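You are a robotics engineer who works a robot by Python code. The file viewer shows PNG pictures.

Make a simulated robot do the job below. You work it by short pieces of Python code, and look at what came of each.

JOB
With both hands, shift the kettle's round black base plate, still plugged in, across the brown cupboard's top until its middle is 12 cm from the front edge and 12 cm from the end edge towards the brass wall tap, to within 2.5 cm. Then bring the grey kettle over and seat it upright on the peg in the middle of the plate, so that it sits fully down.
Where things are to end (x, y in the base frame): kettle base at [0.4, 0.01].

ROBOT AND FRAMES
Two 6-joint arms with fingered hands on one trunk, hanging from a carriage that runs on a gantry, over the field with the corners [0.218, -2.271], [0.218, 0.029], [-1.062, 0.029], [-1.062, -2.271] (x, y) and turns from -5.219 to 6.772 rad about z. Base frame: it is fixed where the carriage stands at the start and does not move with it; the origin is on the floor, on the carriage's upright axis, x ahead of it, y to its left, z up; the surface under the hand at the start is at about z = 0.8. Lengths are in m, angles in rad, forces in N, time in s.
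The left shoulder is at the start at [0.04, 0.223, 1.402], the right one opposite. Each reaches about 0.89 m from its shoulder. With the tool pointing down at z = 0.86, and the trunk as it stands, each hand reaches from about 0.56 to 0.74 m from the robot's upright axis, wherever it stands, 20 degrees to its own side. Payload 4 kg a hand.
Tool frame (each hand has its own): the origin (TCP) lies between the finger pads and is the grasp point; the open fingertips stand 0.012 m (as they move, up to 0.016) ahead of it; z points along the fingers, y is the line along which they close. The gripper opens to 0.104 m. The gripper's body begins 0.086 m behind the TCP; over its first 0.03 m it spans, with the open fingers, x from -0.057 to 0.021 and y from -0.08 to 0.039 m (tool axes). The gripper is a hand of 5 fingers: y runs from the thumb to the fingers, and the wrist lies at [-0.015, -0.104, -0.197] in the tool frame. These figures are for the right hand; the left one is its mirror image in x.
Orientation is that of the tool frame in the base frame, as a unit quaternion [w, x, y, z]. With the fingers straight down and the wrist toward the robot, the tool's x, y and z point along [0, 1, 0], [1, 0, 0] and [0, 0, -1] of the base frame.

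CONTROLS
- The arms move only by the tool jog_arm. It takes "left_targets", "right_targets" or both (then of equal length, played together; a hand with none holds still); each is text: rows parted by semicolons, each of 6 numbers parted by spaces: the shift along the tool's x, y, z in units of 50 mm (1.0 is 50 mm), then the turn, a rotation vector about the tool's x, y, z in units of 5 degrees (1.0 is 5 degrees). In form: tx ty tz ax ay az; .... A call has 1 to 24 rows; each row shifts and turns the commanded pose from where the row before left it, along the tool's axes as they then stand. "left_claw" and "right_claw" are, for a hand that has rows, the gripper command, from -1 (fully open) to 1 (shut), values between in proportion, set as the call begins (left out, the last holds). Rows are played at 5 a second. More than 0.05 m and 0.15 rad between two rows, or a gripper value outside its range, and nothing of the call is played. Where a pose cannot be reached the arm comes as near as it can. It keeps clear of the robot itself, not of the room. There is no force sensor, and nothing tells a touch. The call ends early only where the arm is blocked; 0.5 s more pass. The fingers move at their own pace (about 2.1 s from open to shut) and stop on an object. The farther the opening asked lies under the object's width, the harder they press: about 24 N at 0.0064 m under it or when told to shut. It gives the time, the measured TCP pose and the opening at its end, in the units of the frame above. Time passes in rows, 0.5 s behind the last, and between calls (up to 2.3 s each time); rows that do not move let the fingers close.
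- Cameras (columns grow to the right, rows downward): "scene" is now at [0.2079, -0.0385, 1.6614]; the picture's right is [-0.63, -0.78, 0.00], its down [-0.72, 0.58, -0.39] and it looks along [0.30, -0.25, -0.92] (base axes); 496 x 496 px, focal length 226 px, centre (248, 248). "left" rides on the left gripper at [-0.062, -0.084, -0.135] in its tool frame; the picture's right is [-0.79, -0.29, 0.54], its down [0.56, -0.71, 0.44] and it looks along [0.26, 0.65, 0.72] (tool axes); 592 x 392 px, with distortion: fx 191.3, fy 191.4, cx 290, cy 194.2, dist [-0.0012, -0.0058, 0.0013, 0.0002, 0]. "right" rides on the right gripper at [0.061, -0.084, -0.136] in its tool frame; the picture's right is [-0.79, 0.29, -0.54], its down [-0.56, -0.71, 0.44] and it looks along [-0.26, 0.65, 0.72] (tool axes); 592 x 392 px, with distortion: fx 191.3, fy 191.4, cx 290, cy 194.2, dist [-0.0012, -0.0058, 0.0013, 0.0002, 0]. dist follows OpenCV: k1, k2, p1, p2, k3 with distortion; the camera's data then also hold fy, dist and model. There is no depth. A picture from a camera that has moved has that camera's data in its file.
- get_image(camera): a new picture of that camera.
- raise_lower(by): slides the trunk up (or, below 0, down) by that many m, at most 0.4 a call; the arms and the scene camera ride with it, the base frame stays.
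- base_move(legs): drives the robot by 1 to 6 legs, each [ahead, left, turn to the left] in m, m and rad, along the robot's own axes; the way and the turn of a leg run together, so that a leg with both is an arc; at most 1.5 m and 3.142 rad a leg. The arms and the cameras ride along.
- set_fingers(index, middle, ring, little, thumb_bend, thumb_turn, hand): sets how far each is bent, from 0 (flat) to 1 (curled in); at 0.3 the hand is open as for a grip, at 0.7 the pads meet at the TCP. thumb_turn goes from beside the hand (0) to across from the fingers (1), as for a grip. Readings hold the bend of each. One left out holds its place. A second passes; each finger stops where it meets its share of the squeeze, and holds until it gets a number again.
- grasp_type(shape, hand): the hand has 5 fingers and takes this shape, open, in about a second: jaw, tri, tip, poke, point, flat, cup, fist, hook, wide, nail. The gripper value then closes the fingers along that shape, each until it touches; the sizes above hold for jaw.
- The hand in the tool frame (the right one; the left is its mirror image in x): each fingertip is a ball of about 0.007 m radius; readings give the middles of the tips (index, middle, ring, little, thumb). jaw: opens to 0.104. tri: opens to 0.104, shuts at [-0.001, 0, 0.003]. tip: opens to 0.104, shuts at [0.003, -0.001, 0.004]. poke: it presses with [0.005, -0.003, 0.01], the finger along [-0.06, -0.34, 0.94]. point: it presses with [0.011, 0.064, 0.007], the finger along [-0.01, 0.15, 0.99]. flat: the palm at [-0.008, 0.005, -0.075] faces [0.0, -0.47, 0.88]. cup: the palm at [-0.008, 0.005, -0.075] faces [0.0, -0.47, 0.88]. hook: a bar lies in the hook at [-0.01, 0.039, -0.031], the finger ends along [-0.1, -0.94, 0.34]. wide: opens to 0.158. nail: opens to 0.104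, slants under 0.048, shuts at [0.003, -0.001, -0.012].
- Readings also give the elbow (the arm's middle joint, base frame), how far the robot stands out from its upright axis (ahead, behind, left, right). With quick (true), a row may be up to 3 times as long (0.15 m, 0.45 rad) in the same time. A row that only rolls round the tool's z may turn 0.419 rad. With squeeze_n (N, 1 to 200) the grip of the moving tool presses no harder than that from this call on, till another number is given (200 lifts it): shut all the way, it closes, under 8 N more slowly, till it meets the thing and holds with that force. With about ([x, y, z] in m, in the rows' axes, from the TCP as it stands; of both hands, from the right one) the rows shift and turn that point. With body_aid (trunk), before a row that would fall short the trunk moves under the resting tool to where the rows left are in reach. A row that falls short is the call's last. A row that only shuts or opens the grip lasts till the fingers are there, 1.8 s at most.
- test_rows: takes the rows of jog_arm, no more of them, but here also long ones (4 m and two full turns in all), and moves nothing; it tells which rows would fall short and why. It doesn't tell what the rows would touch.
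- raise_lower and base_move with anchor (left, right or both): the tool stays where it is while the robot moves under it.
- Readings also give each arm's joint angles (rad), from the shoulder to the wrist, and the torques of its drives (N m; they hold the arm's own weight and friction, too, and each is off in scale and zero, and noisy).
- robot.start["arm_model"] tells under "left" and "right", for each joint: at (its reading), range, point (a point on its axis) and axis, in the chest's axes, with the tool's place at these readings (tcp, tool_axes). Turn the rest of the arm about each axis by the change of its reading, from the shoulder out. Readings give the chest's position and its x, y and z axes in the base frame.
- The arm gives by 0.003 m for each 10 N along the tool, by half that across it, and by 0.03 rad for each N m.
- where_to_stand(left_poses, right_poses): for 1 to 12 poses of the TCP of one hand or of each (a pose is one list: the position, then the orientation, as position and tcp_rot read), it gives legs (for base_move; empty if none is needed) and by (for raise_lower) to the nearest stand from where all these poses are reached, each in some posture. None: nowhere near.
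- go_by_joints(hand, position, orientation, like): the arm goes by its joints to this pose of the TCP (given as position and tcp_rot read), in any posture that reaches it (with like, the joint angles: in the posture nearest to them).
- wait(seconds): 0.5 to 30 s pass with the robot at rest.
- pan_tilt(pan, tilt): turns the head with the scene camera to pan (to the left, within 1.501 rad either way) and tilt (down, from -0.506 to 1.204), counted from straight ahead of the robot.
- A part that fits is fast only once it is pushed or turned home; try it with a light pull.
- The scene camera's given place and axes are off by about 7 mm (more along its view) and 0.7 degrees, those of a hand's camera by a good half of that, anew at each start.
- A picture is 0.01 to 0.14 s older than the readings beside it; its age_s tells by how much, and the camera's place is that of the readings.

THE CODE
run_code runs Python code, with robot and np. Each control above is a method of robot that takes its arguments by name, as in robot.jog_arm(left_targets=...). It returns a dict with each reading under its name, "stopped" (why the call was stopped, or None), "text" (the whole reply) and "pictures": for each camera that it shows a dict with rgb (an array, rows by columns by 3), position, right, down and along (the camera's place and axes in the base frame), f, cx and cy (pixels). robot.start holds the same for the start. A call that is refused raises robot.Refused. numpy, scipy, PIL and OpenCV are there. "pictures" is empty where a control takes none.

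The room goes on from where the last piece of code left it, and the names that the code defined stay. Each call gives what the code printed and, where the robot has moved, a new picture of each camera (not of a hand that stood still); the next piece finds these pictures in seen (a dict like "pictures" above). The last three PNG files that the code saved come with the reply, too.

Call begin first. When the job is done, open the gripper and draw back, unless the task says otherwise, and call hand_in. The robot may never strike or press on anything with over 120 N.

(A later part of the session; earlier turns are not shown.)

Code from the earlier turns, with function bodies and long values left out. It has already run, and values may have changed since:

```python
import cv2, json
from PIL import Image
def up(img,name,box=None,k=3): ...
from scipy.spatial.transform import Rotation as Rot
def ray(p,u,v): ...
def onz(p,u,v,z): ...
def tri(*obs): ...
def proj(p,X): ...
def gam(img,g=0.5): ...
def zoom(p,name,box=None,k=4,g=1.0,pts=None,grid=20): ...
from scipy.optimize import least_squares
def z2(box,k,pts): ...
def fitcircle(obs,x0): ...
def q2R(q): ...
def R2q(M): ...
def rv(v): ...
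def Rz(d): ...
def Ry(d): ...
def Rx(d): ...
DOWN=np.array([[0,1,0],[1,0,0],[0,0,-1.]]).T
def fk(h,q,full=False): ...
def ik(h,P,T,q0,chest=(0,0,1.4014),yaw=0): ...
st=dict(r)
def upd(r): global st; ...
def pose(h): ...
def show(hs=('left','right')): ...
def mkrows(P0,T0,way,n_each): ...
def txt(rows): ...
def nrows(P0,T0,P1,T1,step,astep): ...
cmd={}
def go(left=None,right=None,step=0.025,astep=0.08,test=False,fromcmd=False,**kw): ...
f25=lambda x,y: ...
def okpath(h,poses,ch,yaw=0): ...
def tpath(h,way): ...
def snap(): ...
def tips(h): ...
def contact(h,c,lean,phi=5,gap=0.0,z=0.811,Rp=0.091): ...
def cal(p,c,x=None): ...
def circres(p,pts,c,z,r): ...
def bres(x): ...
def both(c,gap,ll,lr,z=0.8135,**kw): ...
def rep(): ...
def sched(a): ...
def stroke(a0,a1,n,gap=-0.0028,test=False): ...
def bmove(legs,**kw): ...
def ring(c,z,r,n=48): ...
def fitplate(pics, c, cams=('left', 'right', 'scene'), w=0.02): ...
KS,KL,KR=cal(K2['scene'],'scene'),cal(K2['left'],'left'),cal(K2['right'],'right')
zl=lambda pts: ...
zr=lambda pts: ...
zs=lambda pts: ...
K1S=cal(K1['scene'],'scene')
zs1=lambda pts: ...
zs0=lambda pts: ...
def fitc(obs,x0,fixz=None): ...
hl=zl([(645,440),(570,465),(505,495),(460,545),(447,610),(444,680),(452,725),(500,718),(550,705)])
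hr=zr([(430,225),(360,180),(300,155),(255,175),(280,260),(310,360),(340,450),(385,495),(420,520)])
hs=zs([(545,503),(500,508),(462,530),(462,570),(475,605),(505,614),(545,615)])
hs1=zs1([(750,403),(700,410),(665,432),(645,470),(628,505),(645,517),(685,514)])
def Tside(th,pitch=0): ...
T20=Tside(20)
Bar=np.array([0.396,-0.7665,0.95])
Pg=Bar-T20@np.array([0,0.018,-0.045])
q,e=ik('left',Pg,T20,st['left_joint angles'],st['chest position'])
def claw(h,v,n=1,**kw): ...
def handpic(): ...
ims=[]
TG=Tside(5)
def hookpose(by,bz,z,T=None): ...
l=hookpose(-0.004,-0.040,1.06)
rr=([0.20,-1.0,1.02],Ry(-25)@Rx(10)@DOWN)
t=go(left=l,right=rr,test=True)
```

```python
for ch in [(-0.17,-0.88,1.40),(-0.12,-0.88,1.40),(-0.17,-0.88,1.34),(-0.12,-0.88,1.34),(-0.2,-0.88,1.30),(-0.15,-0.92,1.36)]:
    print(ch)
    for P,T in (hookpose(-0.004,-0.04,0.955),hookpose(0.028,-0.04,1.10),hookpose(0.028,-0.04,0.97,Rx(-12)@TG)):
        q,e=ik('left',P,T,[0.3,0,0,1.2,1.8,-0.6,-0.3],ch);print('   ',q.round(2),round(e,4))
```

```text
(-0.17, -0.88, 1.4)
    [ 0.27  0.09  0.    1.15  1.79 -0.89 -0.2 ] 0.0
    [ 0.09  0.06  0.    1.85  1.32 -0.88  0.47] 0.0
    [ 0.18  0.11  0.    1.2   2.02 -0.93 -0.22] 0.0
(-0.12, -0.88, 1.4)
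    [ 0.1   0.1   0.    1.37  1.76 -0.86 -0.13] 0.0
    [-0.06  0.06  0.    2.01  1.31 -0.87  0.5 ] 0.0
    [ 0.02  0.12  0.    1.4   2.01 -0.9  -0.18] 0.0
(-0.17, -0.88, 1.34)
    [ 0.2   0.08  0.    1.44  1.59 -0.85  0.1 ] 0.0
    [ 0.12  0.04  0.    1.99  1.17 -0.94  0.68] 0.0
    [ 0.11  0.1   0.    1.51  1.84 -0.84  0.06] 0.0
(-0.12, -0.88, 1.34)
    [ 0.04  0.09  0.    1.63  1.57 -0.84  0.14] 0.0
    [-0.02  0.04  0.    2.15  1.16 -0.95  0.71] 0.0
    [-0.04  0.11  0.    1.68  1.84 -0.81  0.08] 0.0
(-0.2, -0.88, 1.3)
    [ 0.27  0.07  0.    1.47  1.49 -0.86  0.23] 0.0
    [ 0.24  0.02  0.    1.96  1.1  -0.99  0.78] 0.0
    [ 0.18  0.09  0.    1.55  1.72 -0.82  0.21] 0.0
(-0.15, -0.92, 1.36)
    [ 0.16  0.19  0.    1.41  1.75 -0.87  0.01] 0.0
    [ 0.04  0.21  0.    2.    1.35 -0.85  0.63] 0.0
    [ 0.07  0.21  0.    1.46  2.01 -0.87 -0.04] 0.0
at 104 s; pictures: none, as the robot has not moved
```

```python
bmove([[0.09,-0.06,0]]);show()
camR=np.array([0.061,-0.084,-0.136]);CR=np.array([[-0.79,0.29,-0.54],[-0.56,-0.71,0.44],[-0.26,0.65,0.72]])
res=[]
for pitch in (0,-20,-40):
  for yaw in (0,20,40):
    for lean in (0,20):
      for P in ([0.26,-1.06,1.0],[0.22,-1.02,1.0],[0.22,-0.98,0.96],[0.18,-1.0,0.96]):
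        T=Rz(yaw)@Ry(pitch)@Rx(lean)@DOWN;P=np.array(P)
        q,e=ik('right',P,T,st['right_joint angles'],st['chest position'])
        if e>1e-3 or q[1]<0.02: continue
        c=P+T@camR;v=CR@(T.T@(Bar-[0,0,0.03]-c));u_,v_=290+191*v[0]/v[2],194+191*v[1]/v[2]
        if 60<u_<250 and 60<v_<330: res.append((round(c[1],3),pitch,yaw,lean,P.tolist(),c.round(3).tolist(),int(u_),int(v_),q.round(2).tolist()))
for x in sorted(res,reverse=True)[:12]: print(x)
```

```text
t 105.2 stopped None base [-0.1582, -0.8814, -0.001] chest [-0.1587, -0.8839, 1.4019]
left [0.3112, -0.7781, 1.1223] [0.579, 0.406, 0.579, -0.406] w 0.0397 q [-0.241, -0.002, 0.0, 2.218, 1.026, -0.695, 0.667] 
   tau [6.42, -0.63, -0.54, 8.6, 0.02, 0.73, -0.16] bend [0.59, 0.53, 0.58, 0.68, 0.74, 0.13]
right [0.3596, -1.1466, 1.1583] [-0.062, 0.703, 0.706, 0.062] w 0.1019 q [0.438, 0.143, 0.0, 2.149, 0.298, -1.913, 0.239] 
   tau [15.1, 2.11, -0.03, 5.24, -0.44, 0.75, -0.11] bend [0.31, 0.93, 0.95, 0.96, 0.3, 0.98]
(np.float64(-1.045), -40, 20, 20, [0.18, -1.0, 0.96], [0.026, -1.045, 1.02], 235, 182, [-0.61, 0.07, 0.0, 2.23, 1.23, -0.63, -0.94])
(np.float64(-1.065), -40, 20, 20, [0.22, -1.02, 1.0], [0.066, -1.065, 1.06], 211, 194, [-0.51, 0.13, 0.0, 2.28, 1.08, -0.67, -0.69])
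(np.float64(-1.071), -40, 40, 0, [0.22, -1.02, 1.0], [0.065, -1.071, 1.05], 225, 183, [-0.48, 0.13, 0.0, 2.31, 1.05, -0.76, -0.92])
(np.float64(-1.079), 0, 20, 20, [0.26, -1.06, 1.0], [0.177, -1.079, 1.149], 206, 110, [-0.04, 0.05, 0.0, 2.2, 0.52, -1.58, -0.05])
(np.float64(-1.094), -20, 40, 0, [0.26, -1.06, 1.0], [0.125, -1.094, 1.099], 229, 129, [-0.22, 0.11, 0.0, 2.28, 0.67, -1.21, -0.58])
(np.float64(-1.094), -20, 20, 20, [0.26, -1.06, 1.0], [0.134, -1.094, 1.111], 198, 150, [-0.26, 0.19, 0.0, 2.25, 0.73, -1.07, -0.19])
(np.float64(-1.105), -40, 20, 20, [0.26, -1.06, 1.0], [0.106, -1.105, 1.06], 183, 187, [-0.4, 0.32, 0.0, 2.19, 1.18, -0.58, -0.61])
(np.float64(-1.111), -40, 40, 0, [0.26, -1.06, 1.0], [0.105, -1.111, 1.05], 202, 169, [-0.38, 0.32, 0.0, 2.21, 1.16, -0.68, -0.85])
(np.float64(-1.135), -20, 40, 20, [0.26, -1.06, 1.0], [0.154, -1.135, 1.111], 249, 158, [-0.12, 0.38, 0.0, 2.12, 1.14, -1.2, -0.42])
(np.float64(-1.155), -40, 40, 20, [0.26, -1.06, 1.0], [0.131, -1.155, 1.06], 234, 198, [-0.23, 0.52, 0.0, 2.02, 1.67, -0.83, -0.9])
at 105 s; pictures: scene, right, left
```

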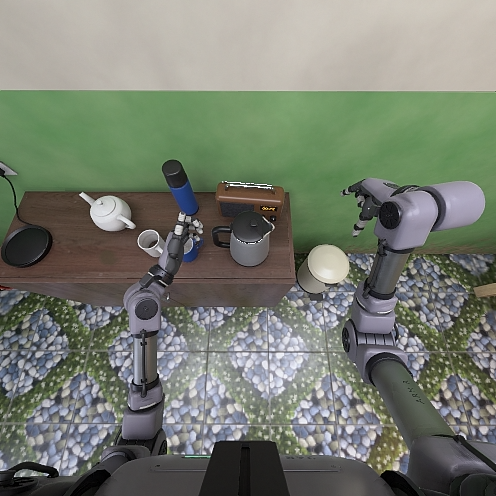

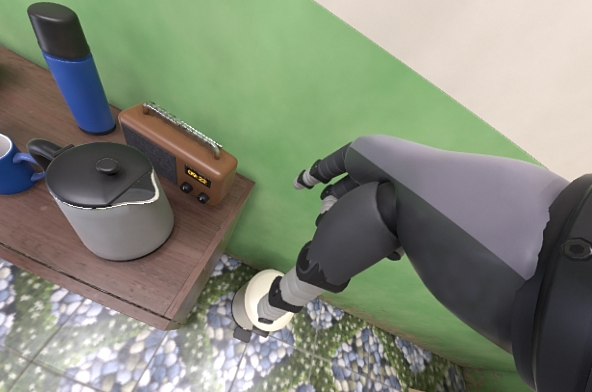

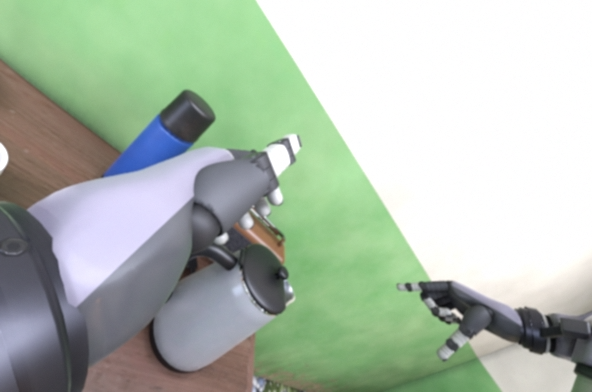

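```python
l=hookpose(-0.004,-0.040,1.075);rr=([0.19,-1.035,0.97],Rz(20)@Ry(-40)@Rx(20)@DOWN)
t=go(left=l,right=rr,test=True);print(t);t2=tpath('left',[l,hookpose(-0.004,-0.04,0.955),hookpose(0.028,-0.04,0.953)]);print(t2)
if 'short' not in t:
    go(left=l,right=rr,step=0.02);show()
    K3=snap()
    p=cal(K3['right'],'right');u,v=proj(p,Bar)[0];bR=np.array((u-70,v-100,u+130,v+100)).astype(int);zoom(p,'a.png',bR,6,0.6,grid=10)
    p=cal(K3['left'],'left');u,v=proj(p,Bar)[0];bL=np.array((u-90,v-130,u+150,v+110)).astype(int);zoom(p,'b.png',bL,5,0.6,grid=10);print(bR,bL)
```

```text
every row is in reach
left fingertips at the last pose, as now bent (base frame): [[0.434, -0.787, 1.083], [0.439, -0.793, 1.064], [0.432, -0.788, 1.045], [0.421, -0.775, 1.026], [0.447, -0.761, 1.124]]
right fingertips at the last pose, as now bent (base frame): [[0.226, -1.01, 1.006], [0.171, -1.07, 0.999], [0.174, -1.087, 0.999], [0.177, -1.105, 0.998], [0.147, -1.05, 0.93]]
every row is in reach
t 108.4 stopped None base [-0.158, -0.8816, -0.001] chest [-0.1583, -0.8841, 1.4019]
left [0.403, -0.8072, 1.0737] [0.522, 0.476, 0.52, -0.48] w 0.0397 q [0.143, 0.08, 0.0, 1.688, 1.424, -0.86, 0.349] 
   tau [12.12, 1.22, -0.35, 8.7, 0.46, 0.52, -0.17] bend [0.59, 0.53, 0.58, 0.68, 0.74, 0.13]
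right [0.1894, -1.036, 0.9706] [0.061, 0.481, 0.793, 0.369] w 0.1019 q [-0.6, 0.25, 0.0, 2.241, 1.29, -0.531, -0.852] 
   tau [0.14, 3.06, -0.06, 7.73, 0.14, 0.42, -0.05] bend [0.31, 0.93, 0.95, 0.96, 0.3, 0.98]
[155  67 355 267] [ 58 173 298 413]
at 108 s; pictures: scene, right, left, a.png, b.png
```

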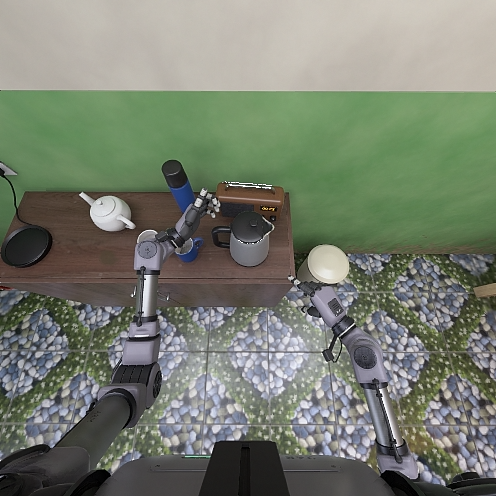

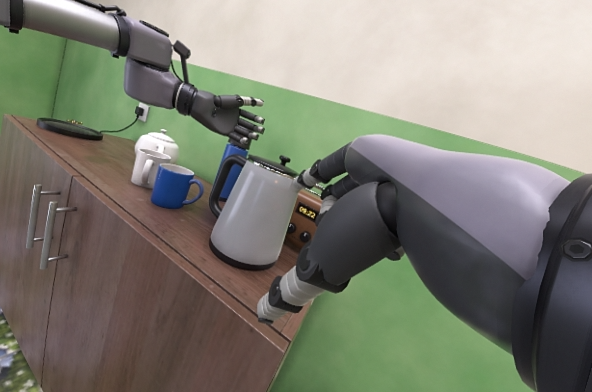

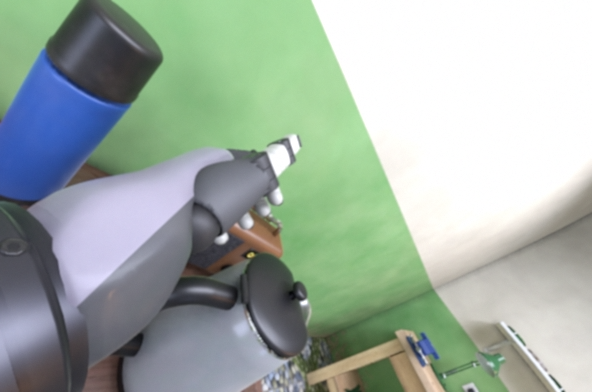

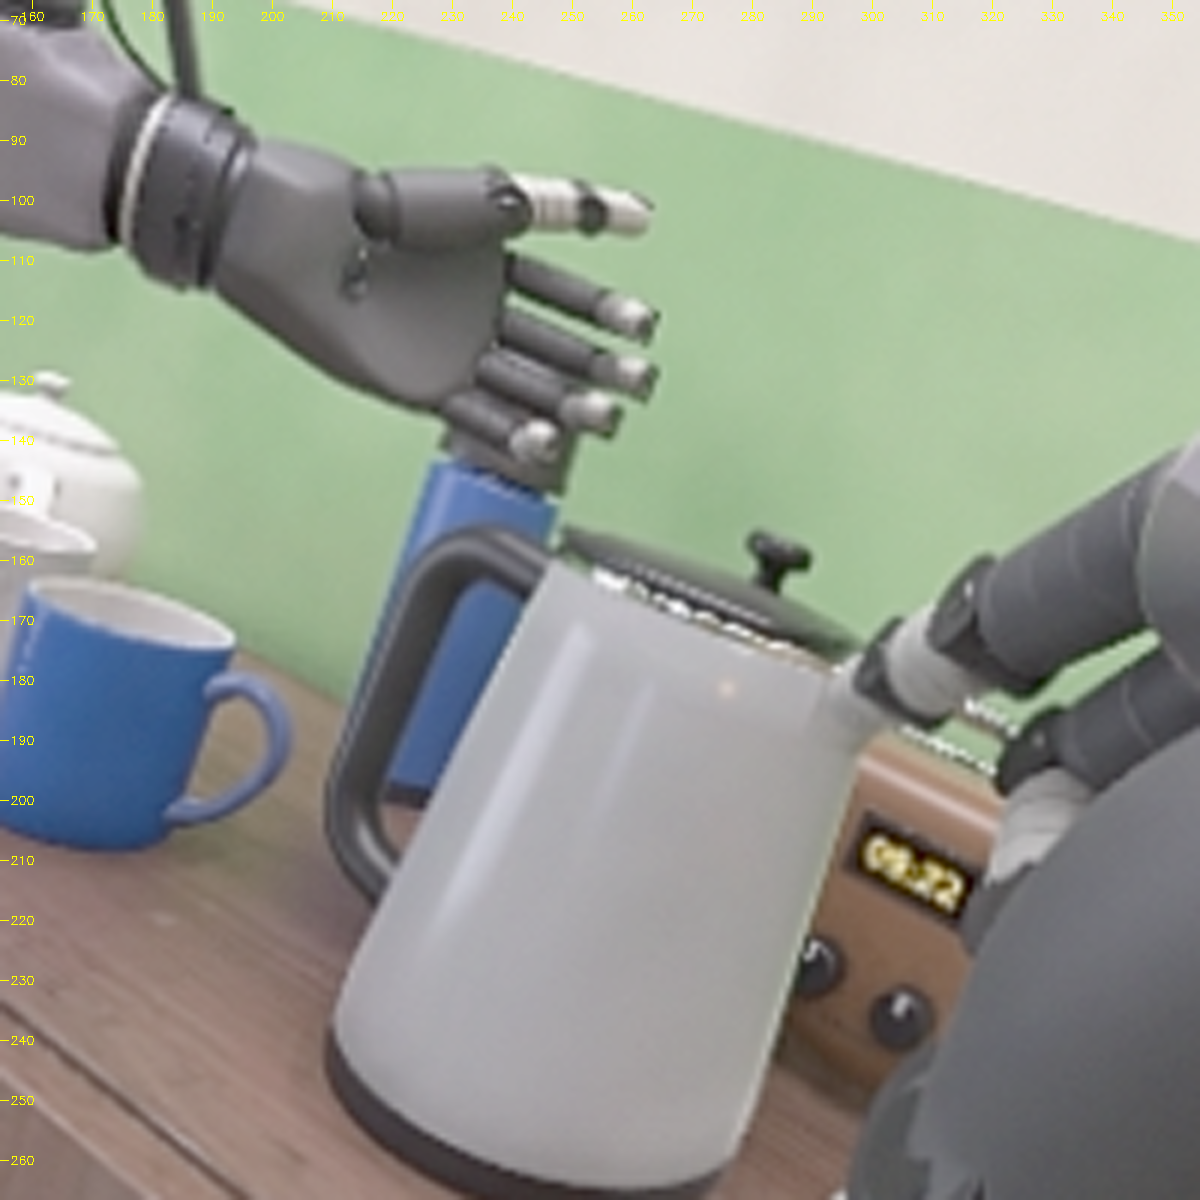

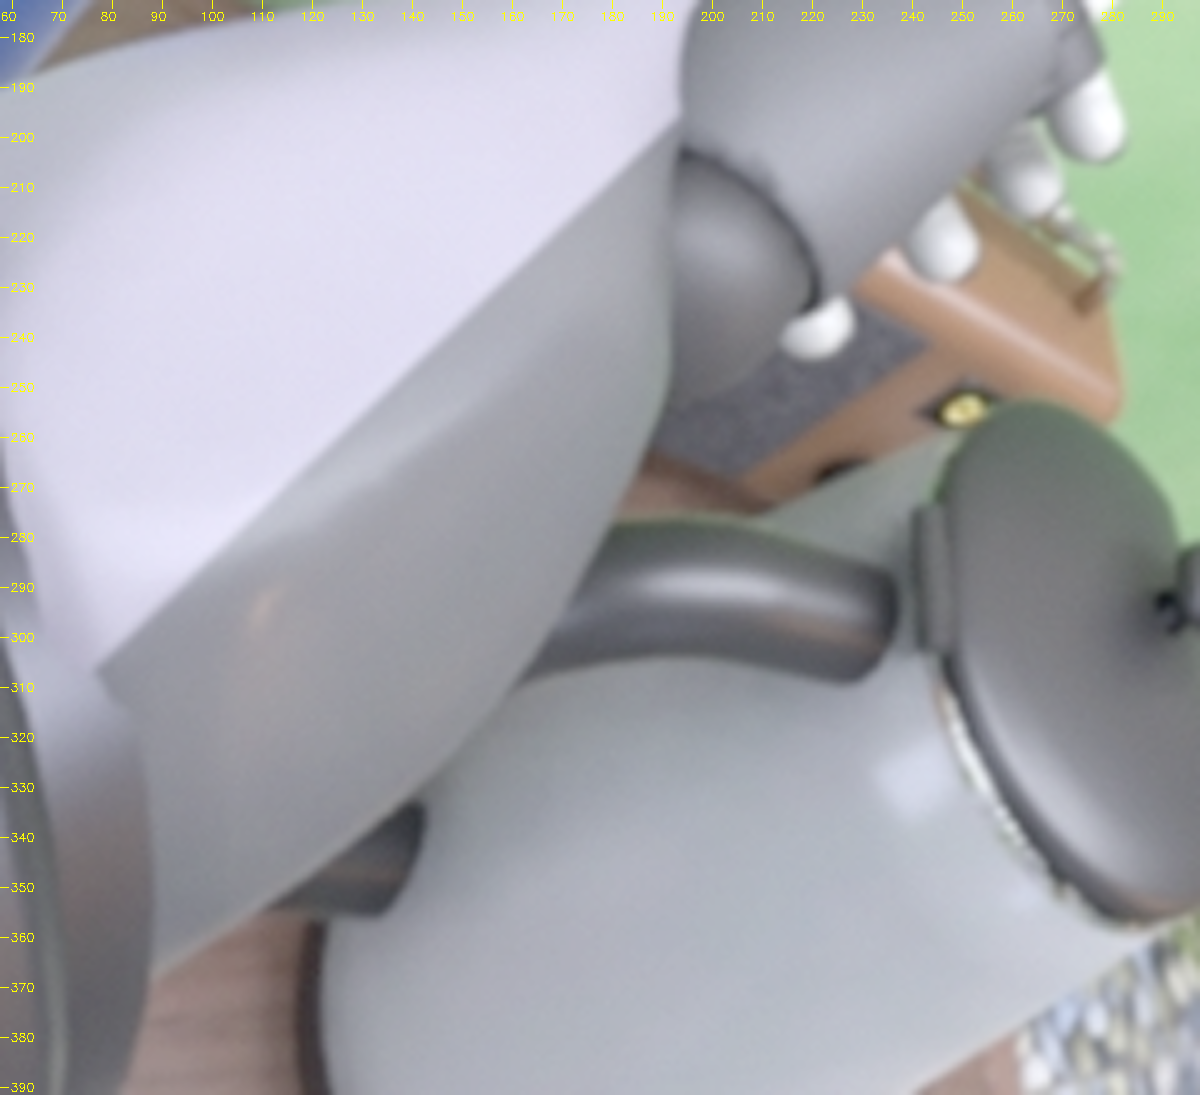

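```python
K3R,K3L,K3S=[cal(K3[c],c) for c in ('right','left','scene')]
h3r=z2(bR,6,[(535,575),(490,550),(450,562),(420,615),(385,710),(355,800),(365,855),(390,885)])
h3l=z2(bL,5,[(870,622),(790,603),(690,588),(600,592),(385,860),(330,868)])
def hcurve(x):
    cx,cy,ang,Rb,zt,zb,rc,s1=x
    a=np.linspace(0,np.pi/2,25)
    rz=np.r_[np.c_[np.linspace(0.05,Rb-rc,25),zt+s1*np.linspace(Rb-rc-0.05,0,25)][:-1],np.c_[Rb-rc+rc*np.sin(a),zt-rc+rc*np.cos(a)][:-1],np.c_[np.full(40,Rb),np.linspace(zt-rc,zb+rc,40)][:-1],np.c_[Rb-rc+rc*np.cos(a),zb+rc-rc*np.sin(a)][:-1],np.c_[np.linspace(Rb-rc,0.06,25),np.full(25,zb)]]
    return np.c_[cx+rz[:,0]*np.cos(ang),cy+rz[:,0]*np.sin(ang),rz[:,1]]
def curveres(p,pts,C):
    uv=proj(p,C);out=[]
    for q in np.array(pts):
        i=int(np.clip(np.argmin(((uv-q)**2).sum(1)),1,len(uv)-2));t=uv[i+1]-uv[i-1];t/=np.linalg.norm(t);d=q-uv[i];out.append(t[0]*d[1]-t[1]*d[0])
    return out
hobs=[(KL,hl),(KR,hr),(KS,hs),(K1S,hs1),(K3R,h3r),(K3L,h3l)]
def f(x): return np.concatenate([curveres(p,pts,hcurve(np.r_[0.397,-0.8895,x])) for p,pts in hobs])
oh=least_squares(f,[1.58,0.123,0.986,0.848,0.025,0],x_scale=[.05,.005,.005,.005,.005,.1]);print(oh.x,np.degrees(oh.x[0]),np.std(oh.fun))
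HP=np.r_[0.397,-0.8895,oh.x];HC=hcurve(HP);print(HC[65])
zoom(K3R,'a.png',bR,6,0.6,grid=10,pts=np.r_[HC[::3],tips('left'),ring((0.396,-0.8895),0.801,0.075),ring((0.3797,-0.6458),0.8935,0.041,20)])
zoom(K3L,'b.png',bL,5,0.6,grid=10,pts=np.r_[HC[::3],tips('left'),ring((0.3977,-0.8892),1.003,0.0585)])
```

```text
[ 1.5713  0.1236  0.983   0.8409  0.0262 -0.0269] 90.03145290203518 0.8448417614351558
[ 0.3969 -0.7659  0.9177]
at 108 s; pictures: a.png, b.png
```

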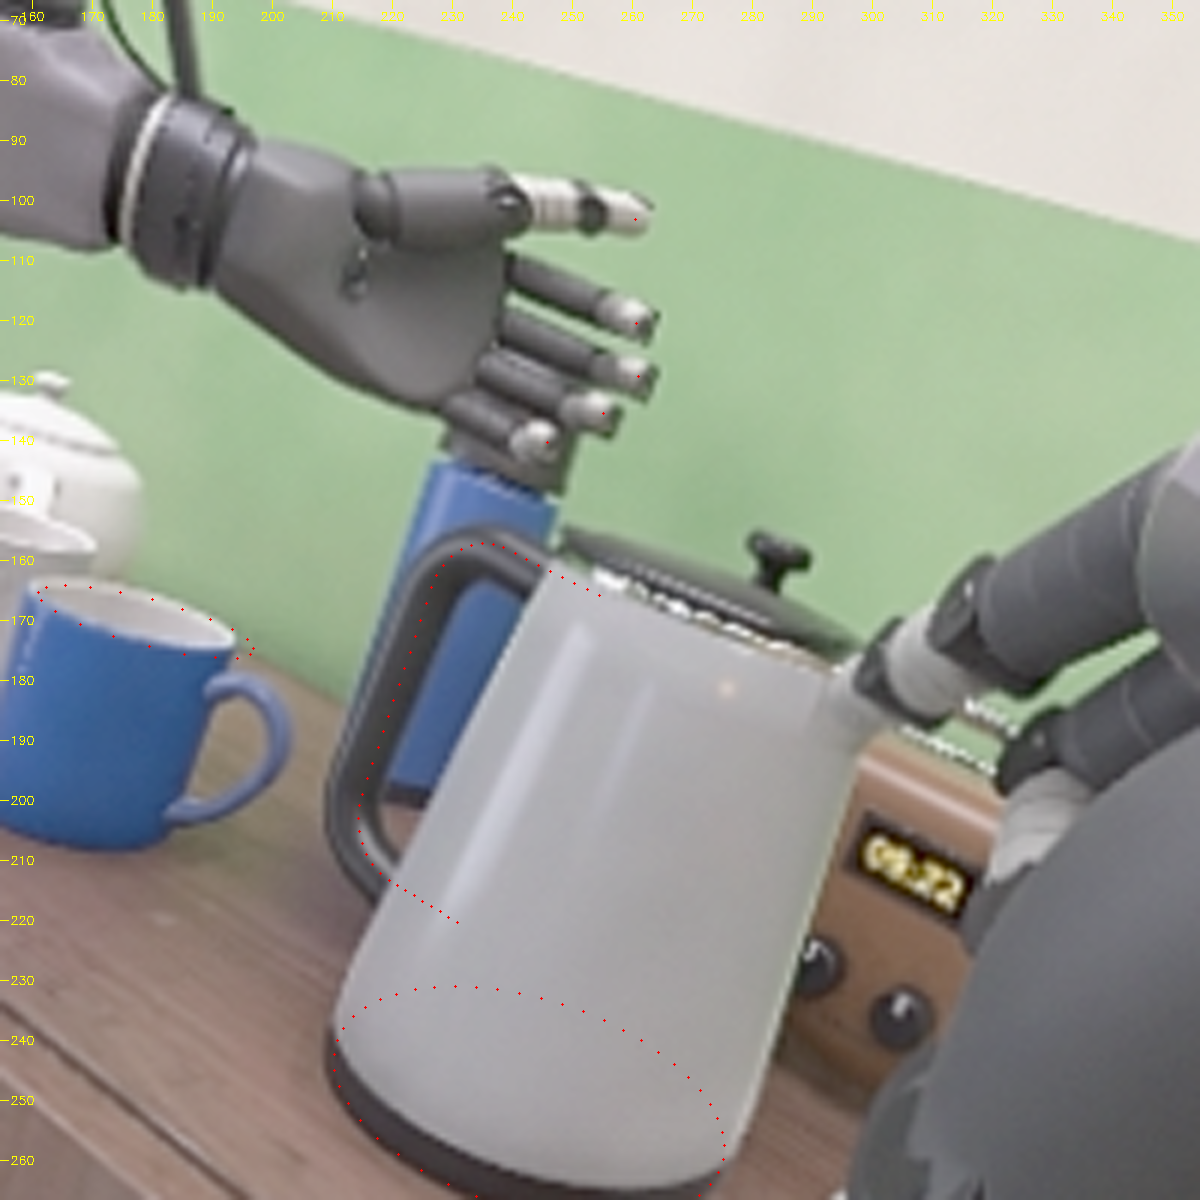

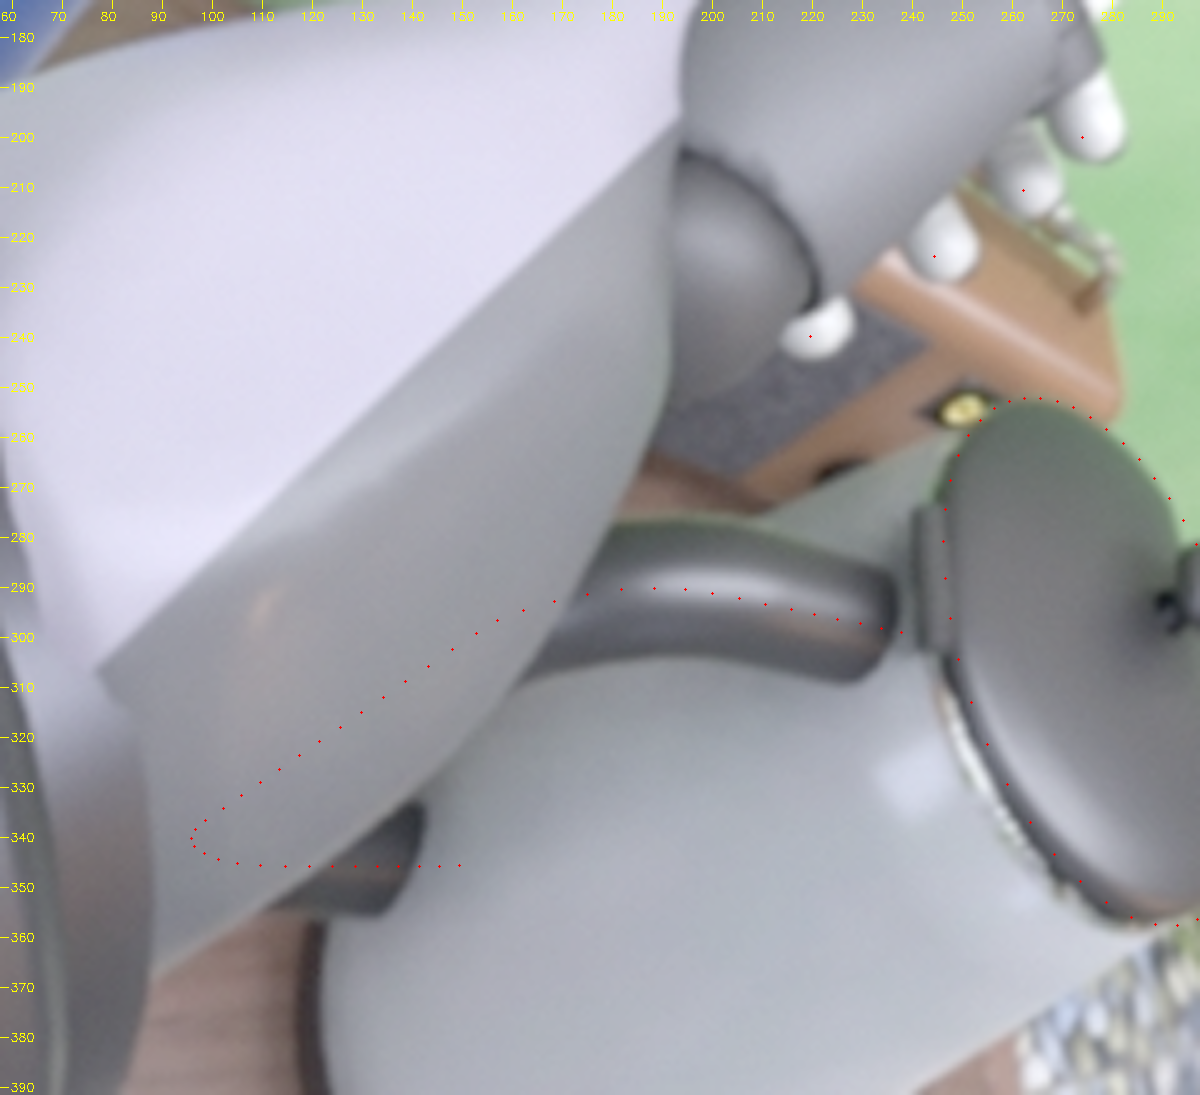

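```python
Bar=np.array([0.397,-0.766,0.95])
def repl(): print('err',(pose('left')[0]-cmd['left'][0]).round(4),'rot err',np.degrees(Rot.from_matrix(pose('left')[1]@cmd['left'][1].T).as_rotvec()).round(1),st['left_joint torques'],st['left_bend'],st['left_grip_width'])
def looks(pts=None,g=0.6):
    K=snap()
    zoom(cal(K['right'],'right'),'a.png',(140,90,320,280),6,g,grid=10,pts=pts)
    zoom(cal(K['left'],'left'),'b.png',(120,100,440,392),4,g,grid=20,pts=pts)
    zoom(cal(K['scene'],'scene'),'c.png',(130,180,300,290),7,g,grid=10,pts=pts)
    return K
go(left=hookpose(-0.008,-0.048,1.06),step=0.01);repl()
go(left=hookpose(-0.008,-0.048,0.99),step=0.01,fromcmd=True);repl()
go(left=hookpose(-0.008,-0.048,0.950),step=0.006,fromcmd=True);repl()
K4=looks()
```

```text
err [-0.0002 -0.0016 -0.0001] rot err [ 0.3  0.1 -0.1] [12.35, -0.18, -0.16, 9.14, 0.47, 0.45, -0.16] [0.59, 0.53, 0.58, 0.68, 0.74, 0.13] 0.0397
err [-0.0008  0.0003 -0.0004] rot err [ 0.3  0.1 -0.1] [12.96, 0.72, -0.34, 8.88, 0.65, 0.11, -0.1] [0.59, 0.53, 0.58, 0.68, 0.74, 0.13] 0.0397
err [ 0.      0.0009 -0.002 ] rot err [ 0.3  0.1 -0.1] [14.02, 1.1, -0.34, 8.38, 0.91, -0.2, -0.19] [0.59, 0.53, 0.58, 0.68, 0.74, 0.13] 0.0397
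at 113 s; pictures: scene, left, a.png, b.png, c.png
```

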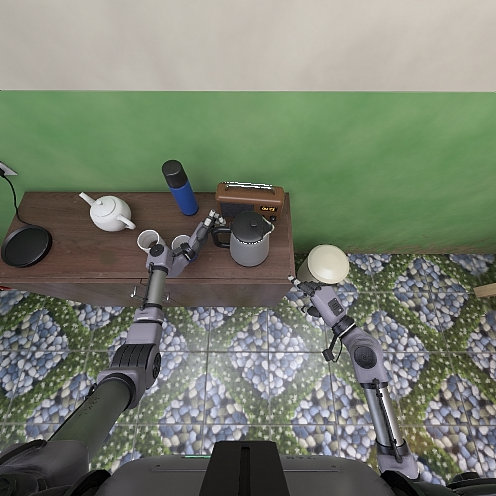

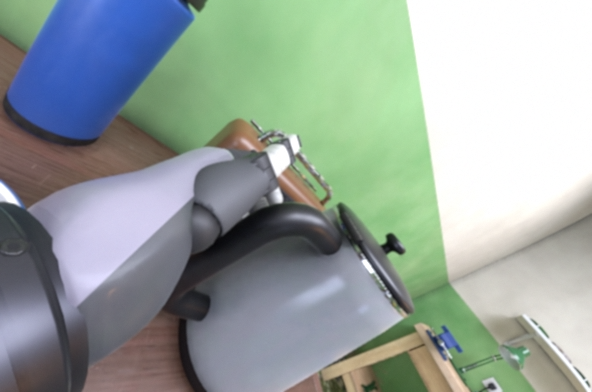

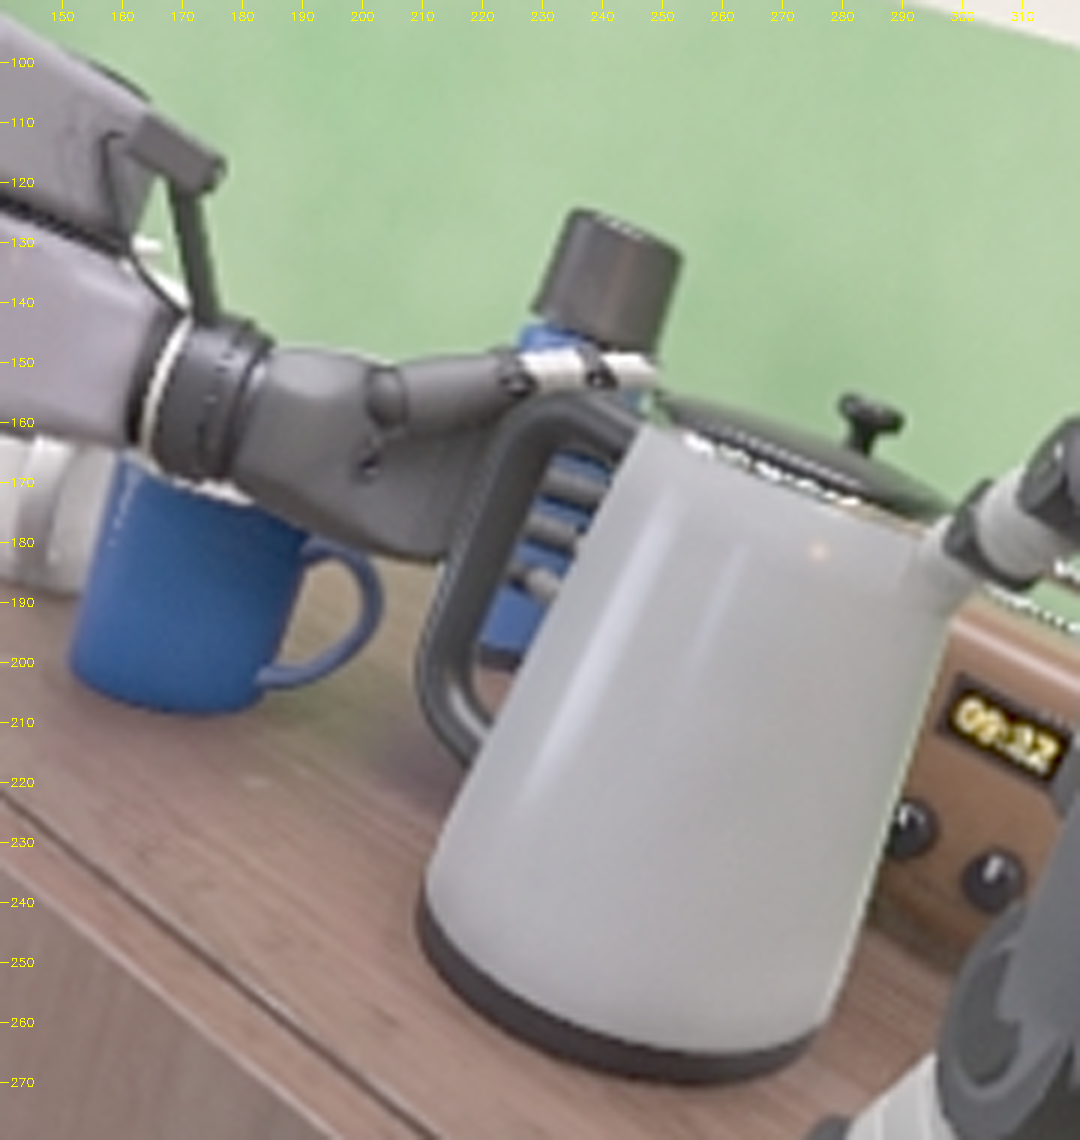

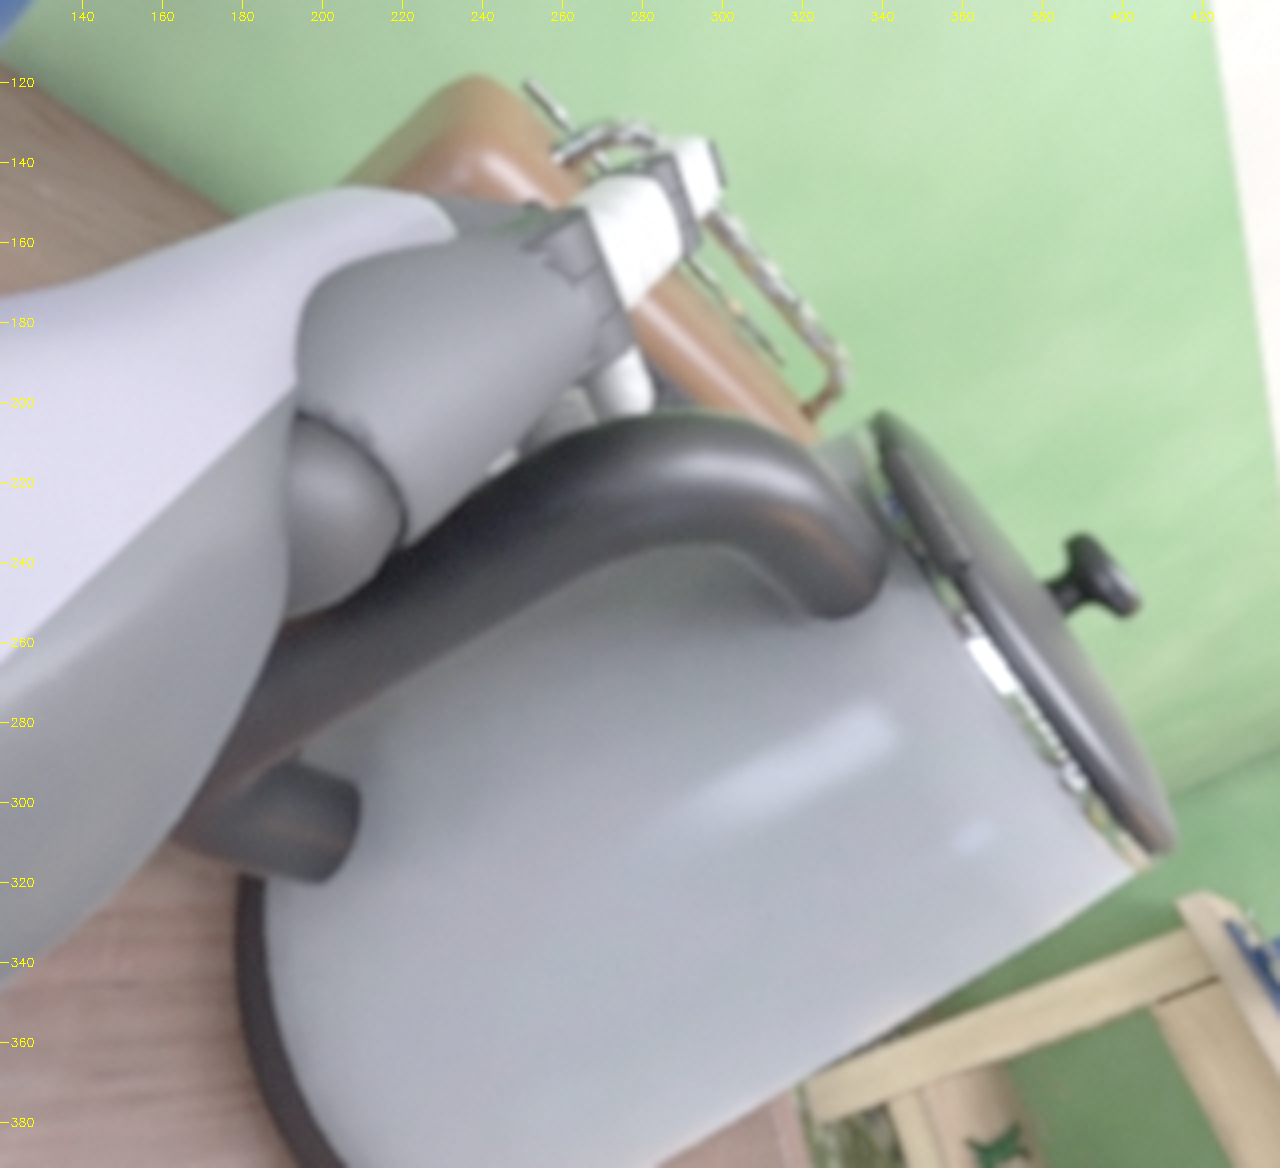

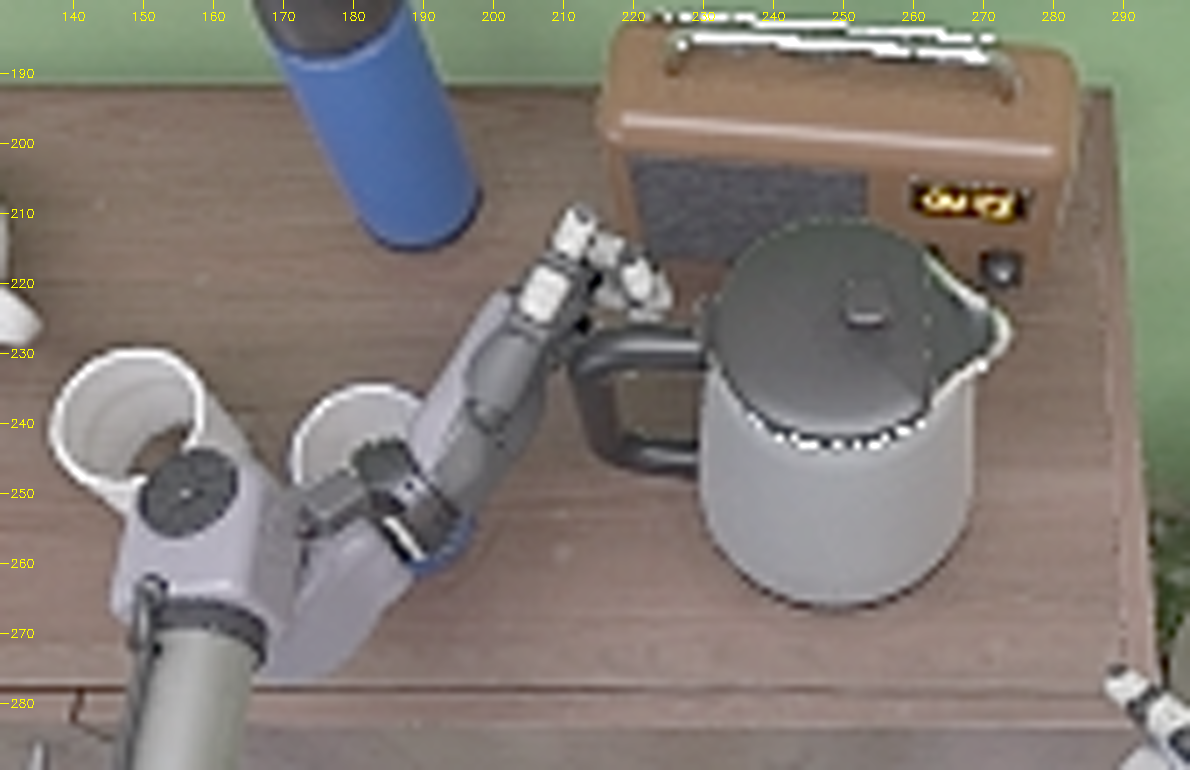

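```python
go(left=hookpose(0.008,-0.048,0.950),step=0.004,fromcmd=True);repl()
go(left=hookpose(0.021,-0.047,0.950),step=0.003,fromcmd=True);repl()
K5=looks(HC[::6])
```

```text
err [ 0.0001 -0.0003 -0.0014] rot err [ 0.4  0.2 -0. ] [13.43, 0.32, -0.44, 8.23, 0.94, -0.1, -0.24] [0.59, 0.53, 0.58, 0.68, 0.74, 0.13] 0.0397
err [ 0.001  -0.0006  0.0005] rot err [ 0.1 -0.1 -0.1] [11.78, 1.84, -0.5, 7.56, 0.82, -0.35, -0.21] [0.59, 0.53, 0.58, 0.66, 0.74, 0.13] 0.0399
at 116 s; pictures: scene, left, a.png, b.png, c.png
```

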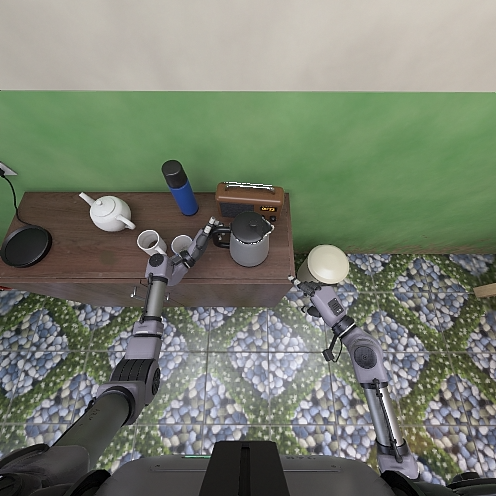

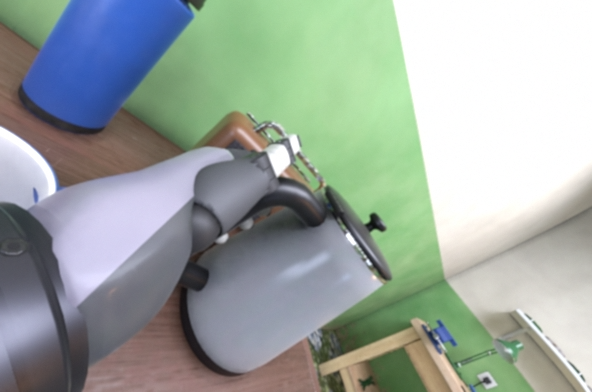

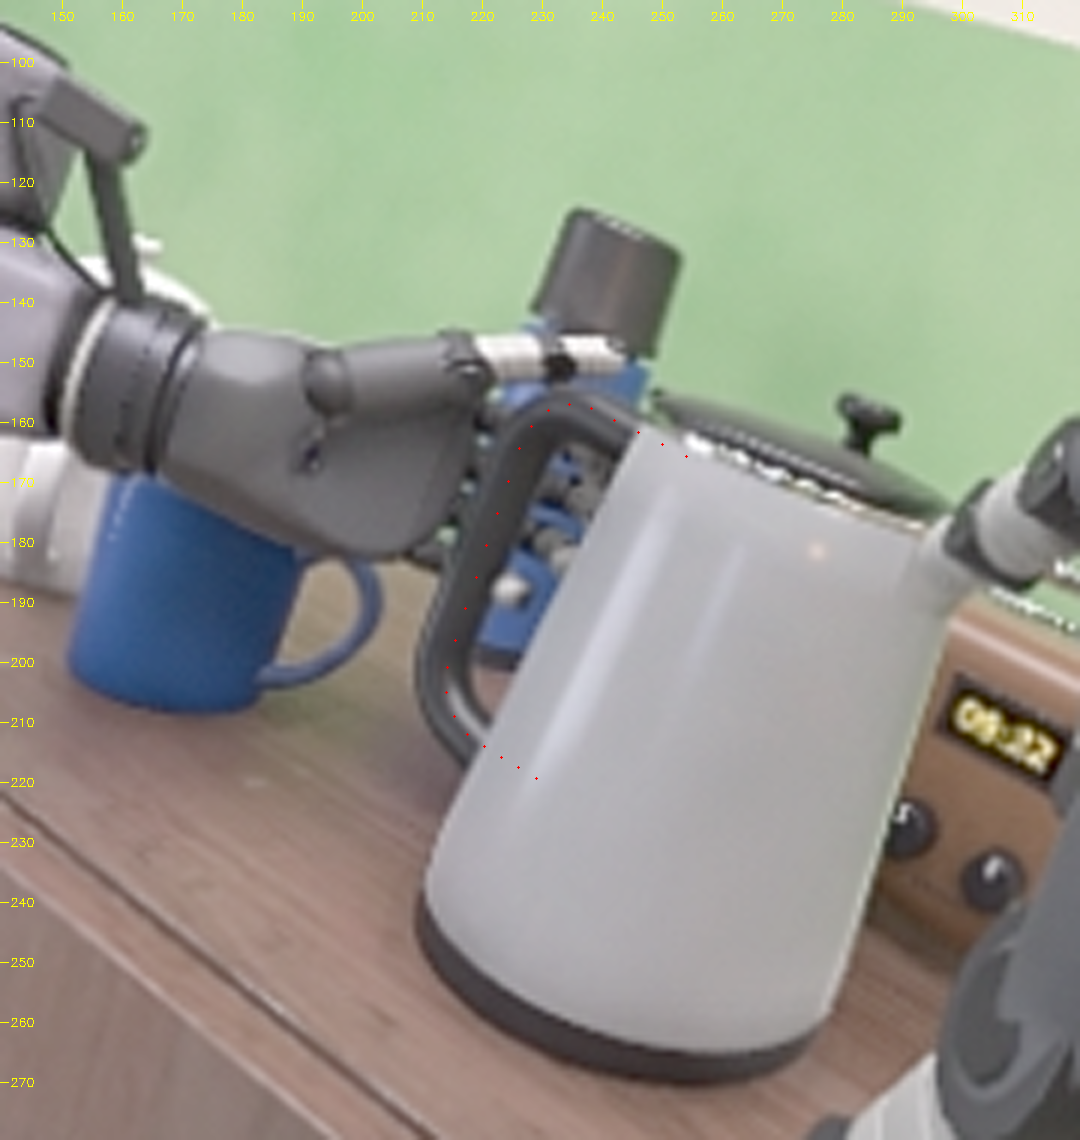

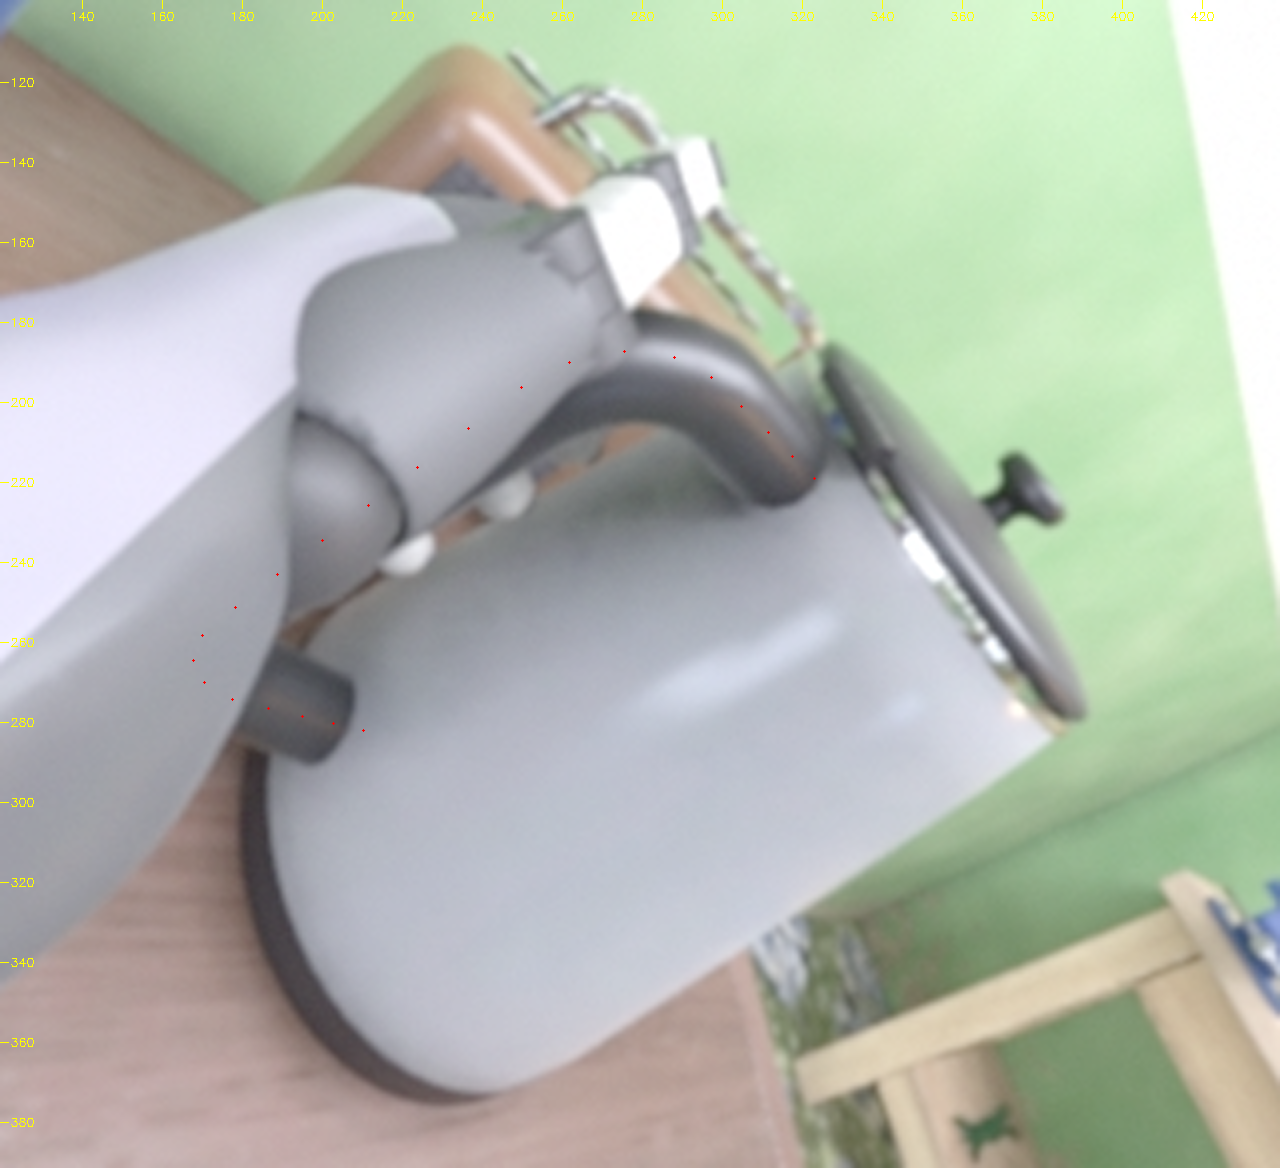

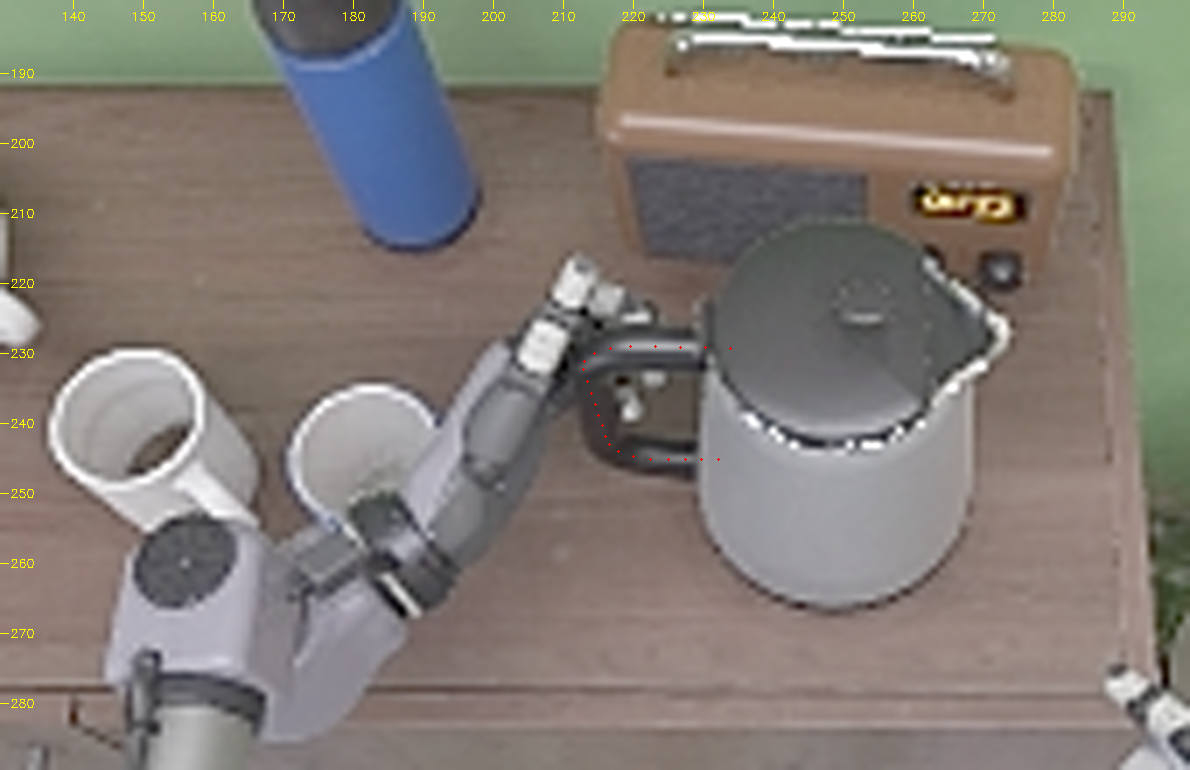

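```python
tau0=np.array(st['left_joint torques'])
claw('left',1,10);repl();print(st['left_fingertips'])
upd(robot.wait(seconds=1));repl();print(st['left_fingertips'])
K6=looks(HC[::6])
```

```text
err [-0.0002 -0.0028  0.0002] rot err [ 0.2  0.1 -0.2] [12.29, 2.57, -0.35, 8.65, 0.94, 0.31, -0.03] [0.82, 0.88, 0.85, 0.75, 0.82, 0.15] 0.0174
[[-0.0076, 0.0095, -0.0344], [0.0106, 0.0026, -0.041], [0.027, 0.0033, -0.0416], [0.0461, 0.0119, -0.0369], [-0.0381, 0.0518, -0.0434]]
err [-0.0002 -0.0029  0.0002] rot err [ 0.2  0.1 -0.2] [12.75, 2.82, -0.36, 8.42, 1.06, 0.24, -0.12] [0.85, 0.92, 0.87, 0.76, 0.82, 0.15] 0.0143
[[-0.0068, 0.0045, -0.0373], [0.01, -0.0015, -0.0458], [0.0261, 0.001, -0.0438], [0.0457, 0.0097, -0.0378], [-0.0381, 0.0518, -0.0434]]
at 119 s; pictures: scene, left, a.png, b.png, c.png
```

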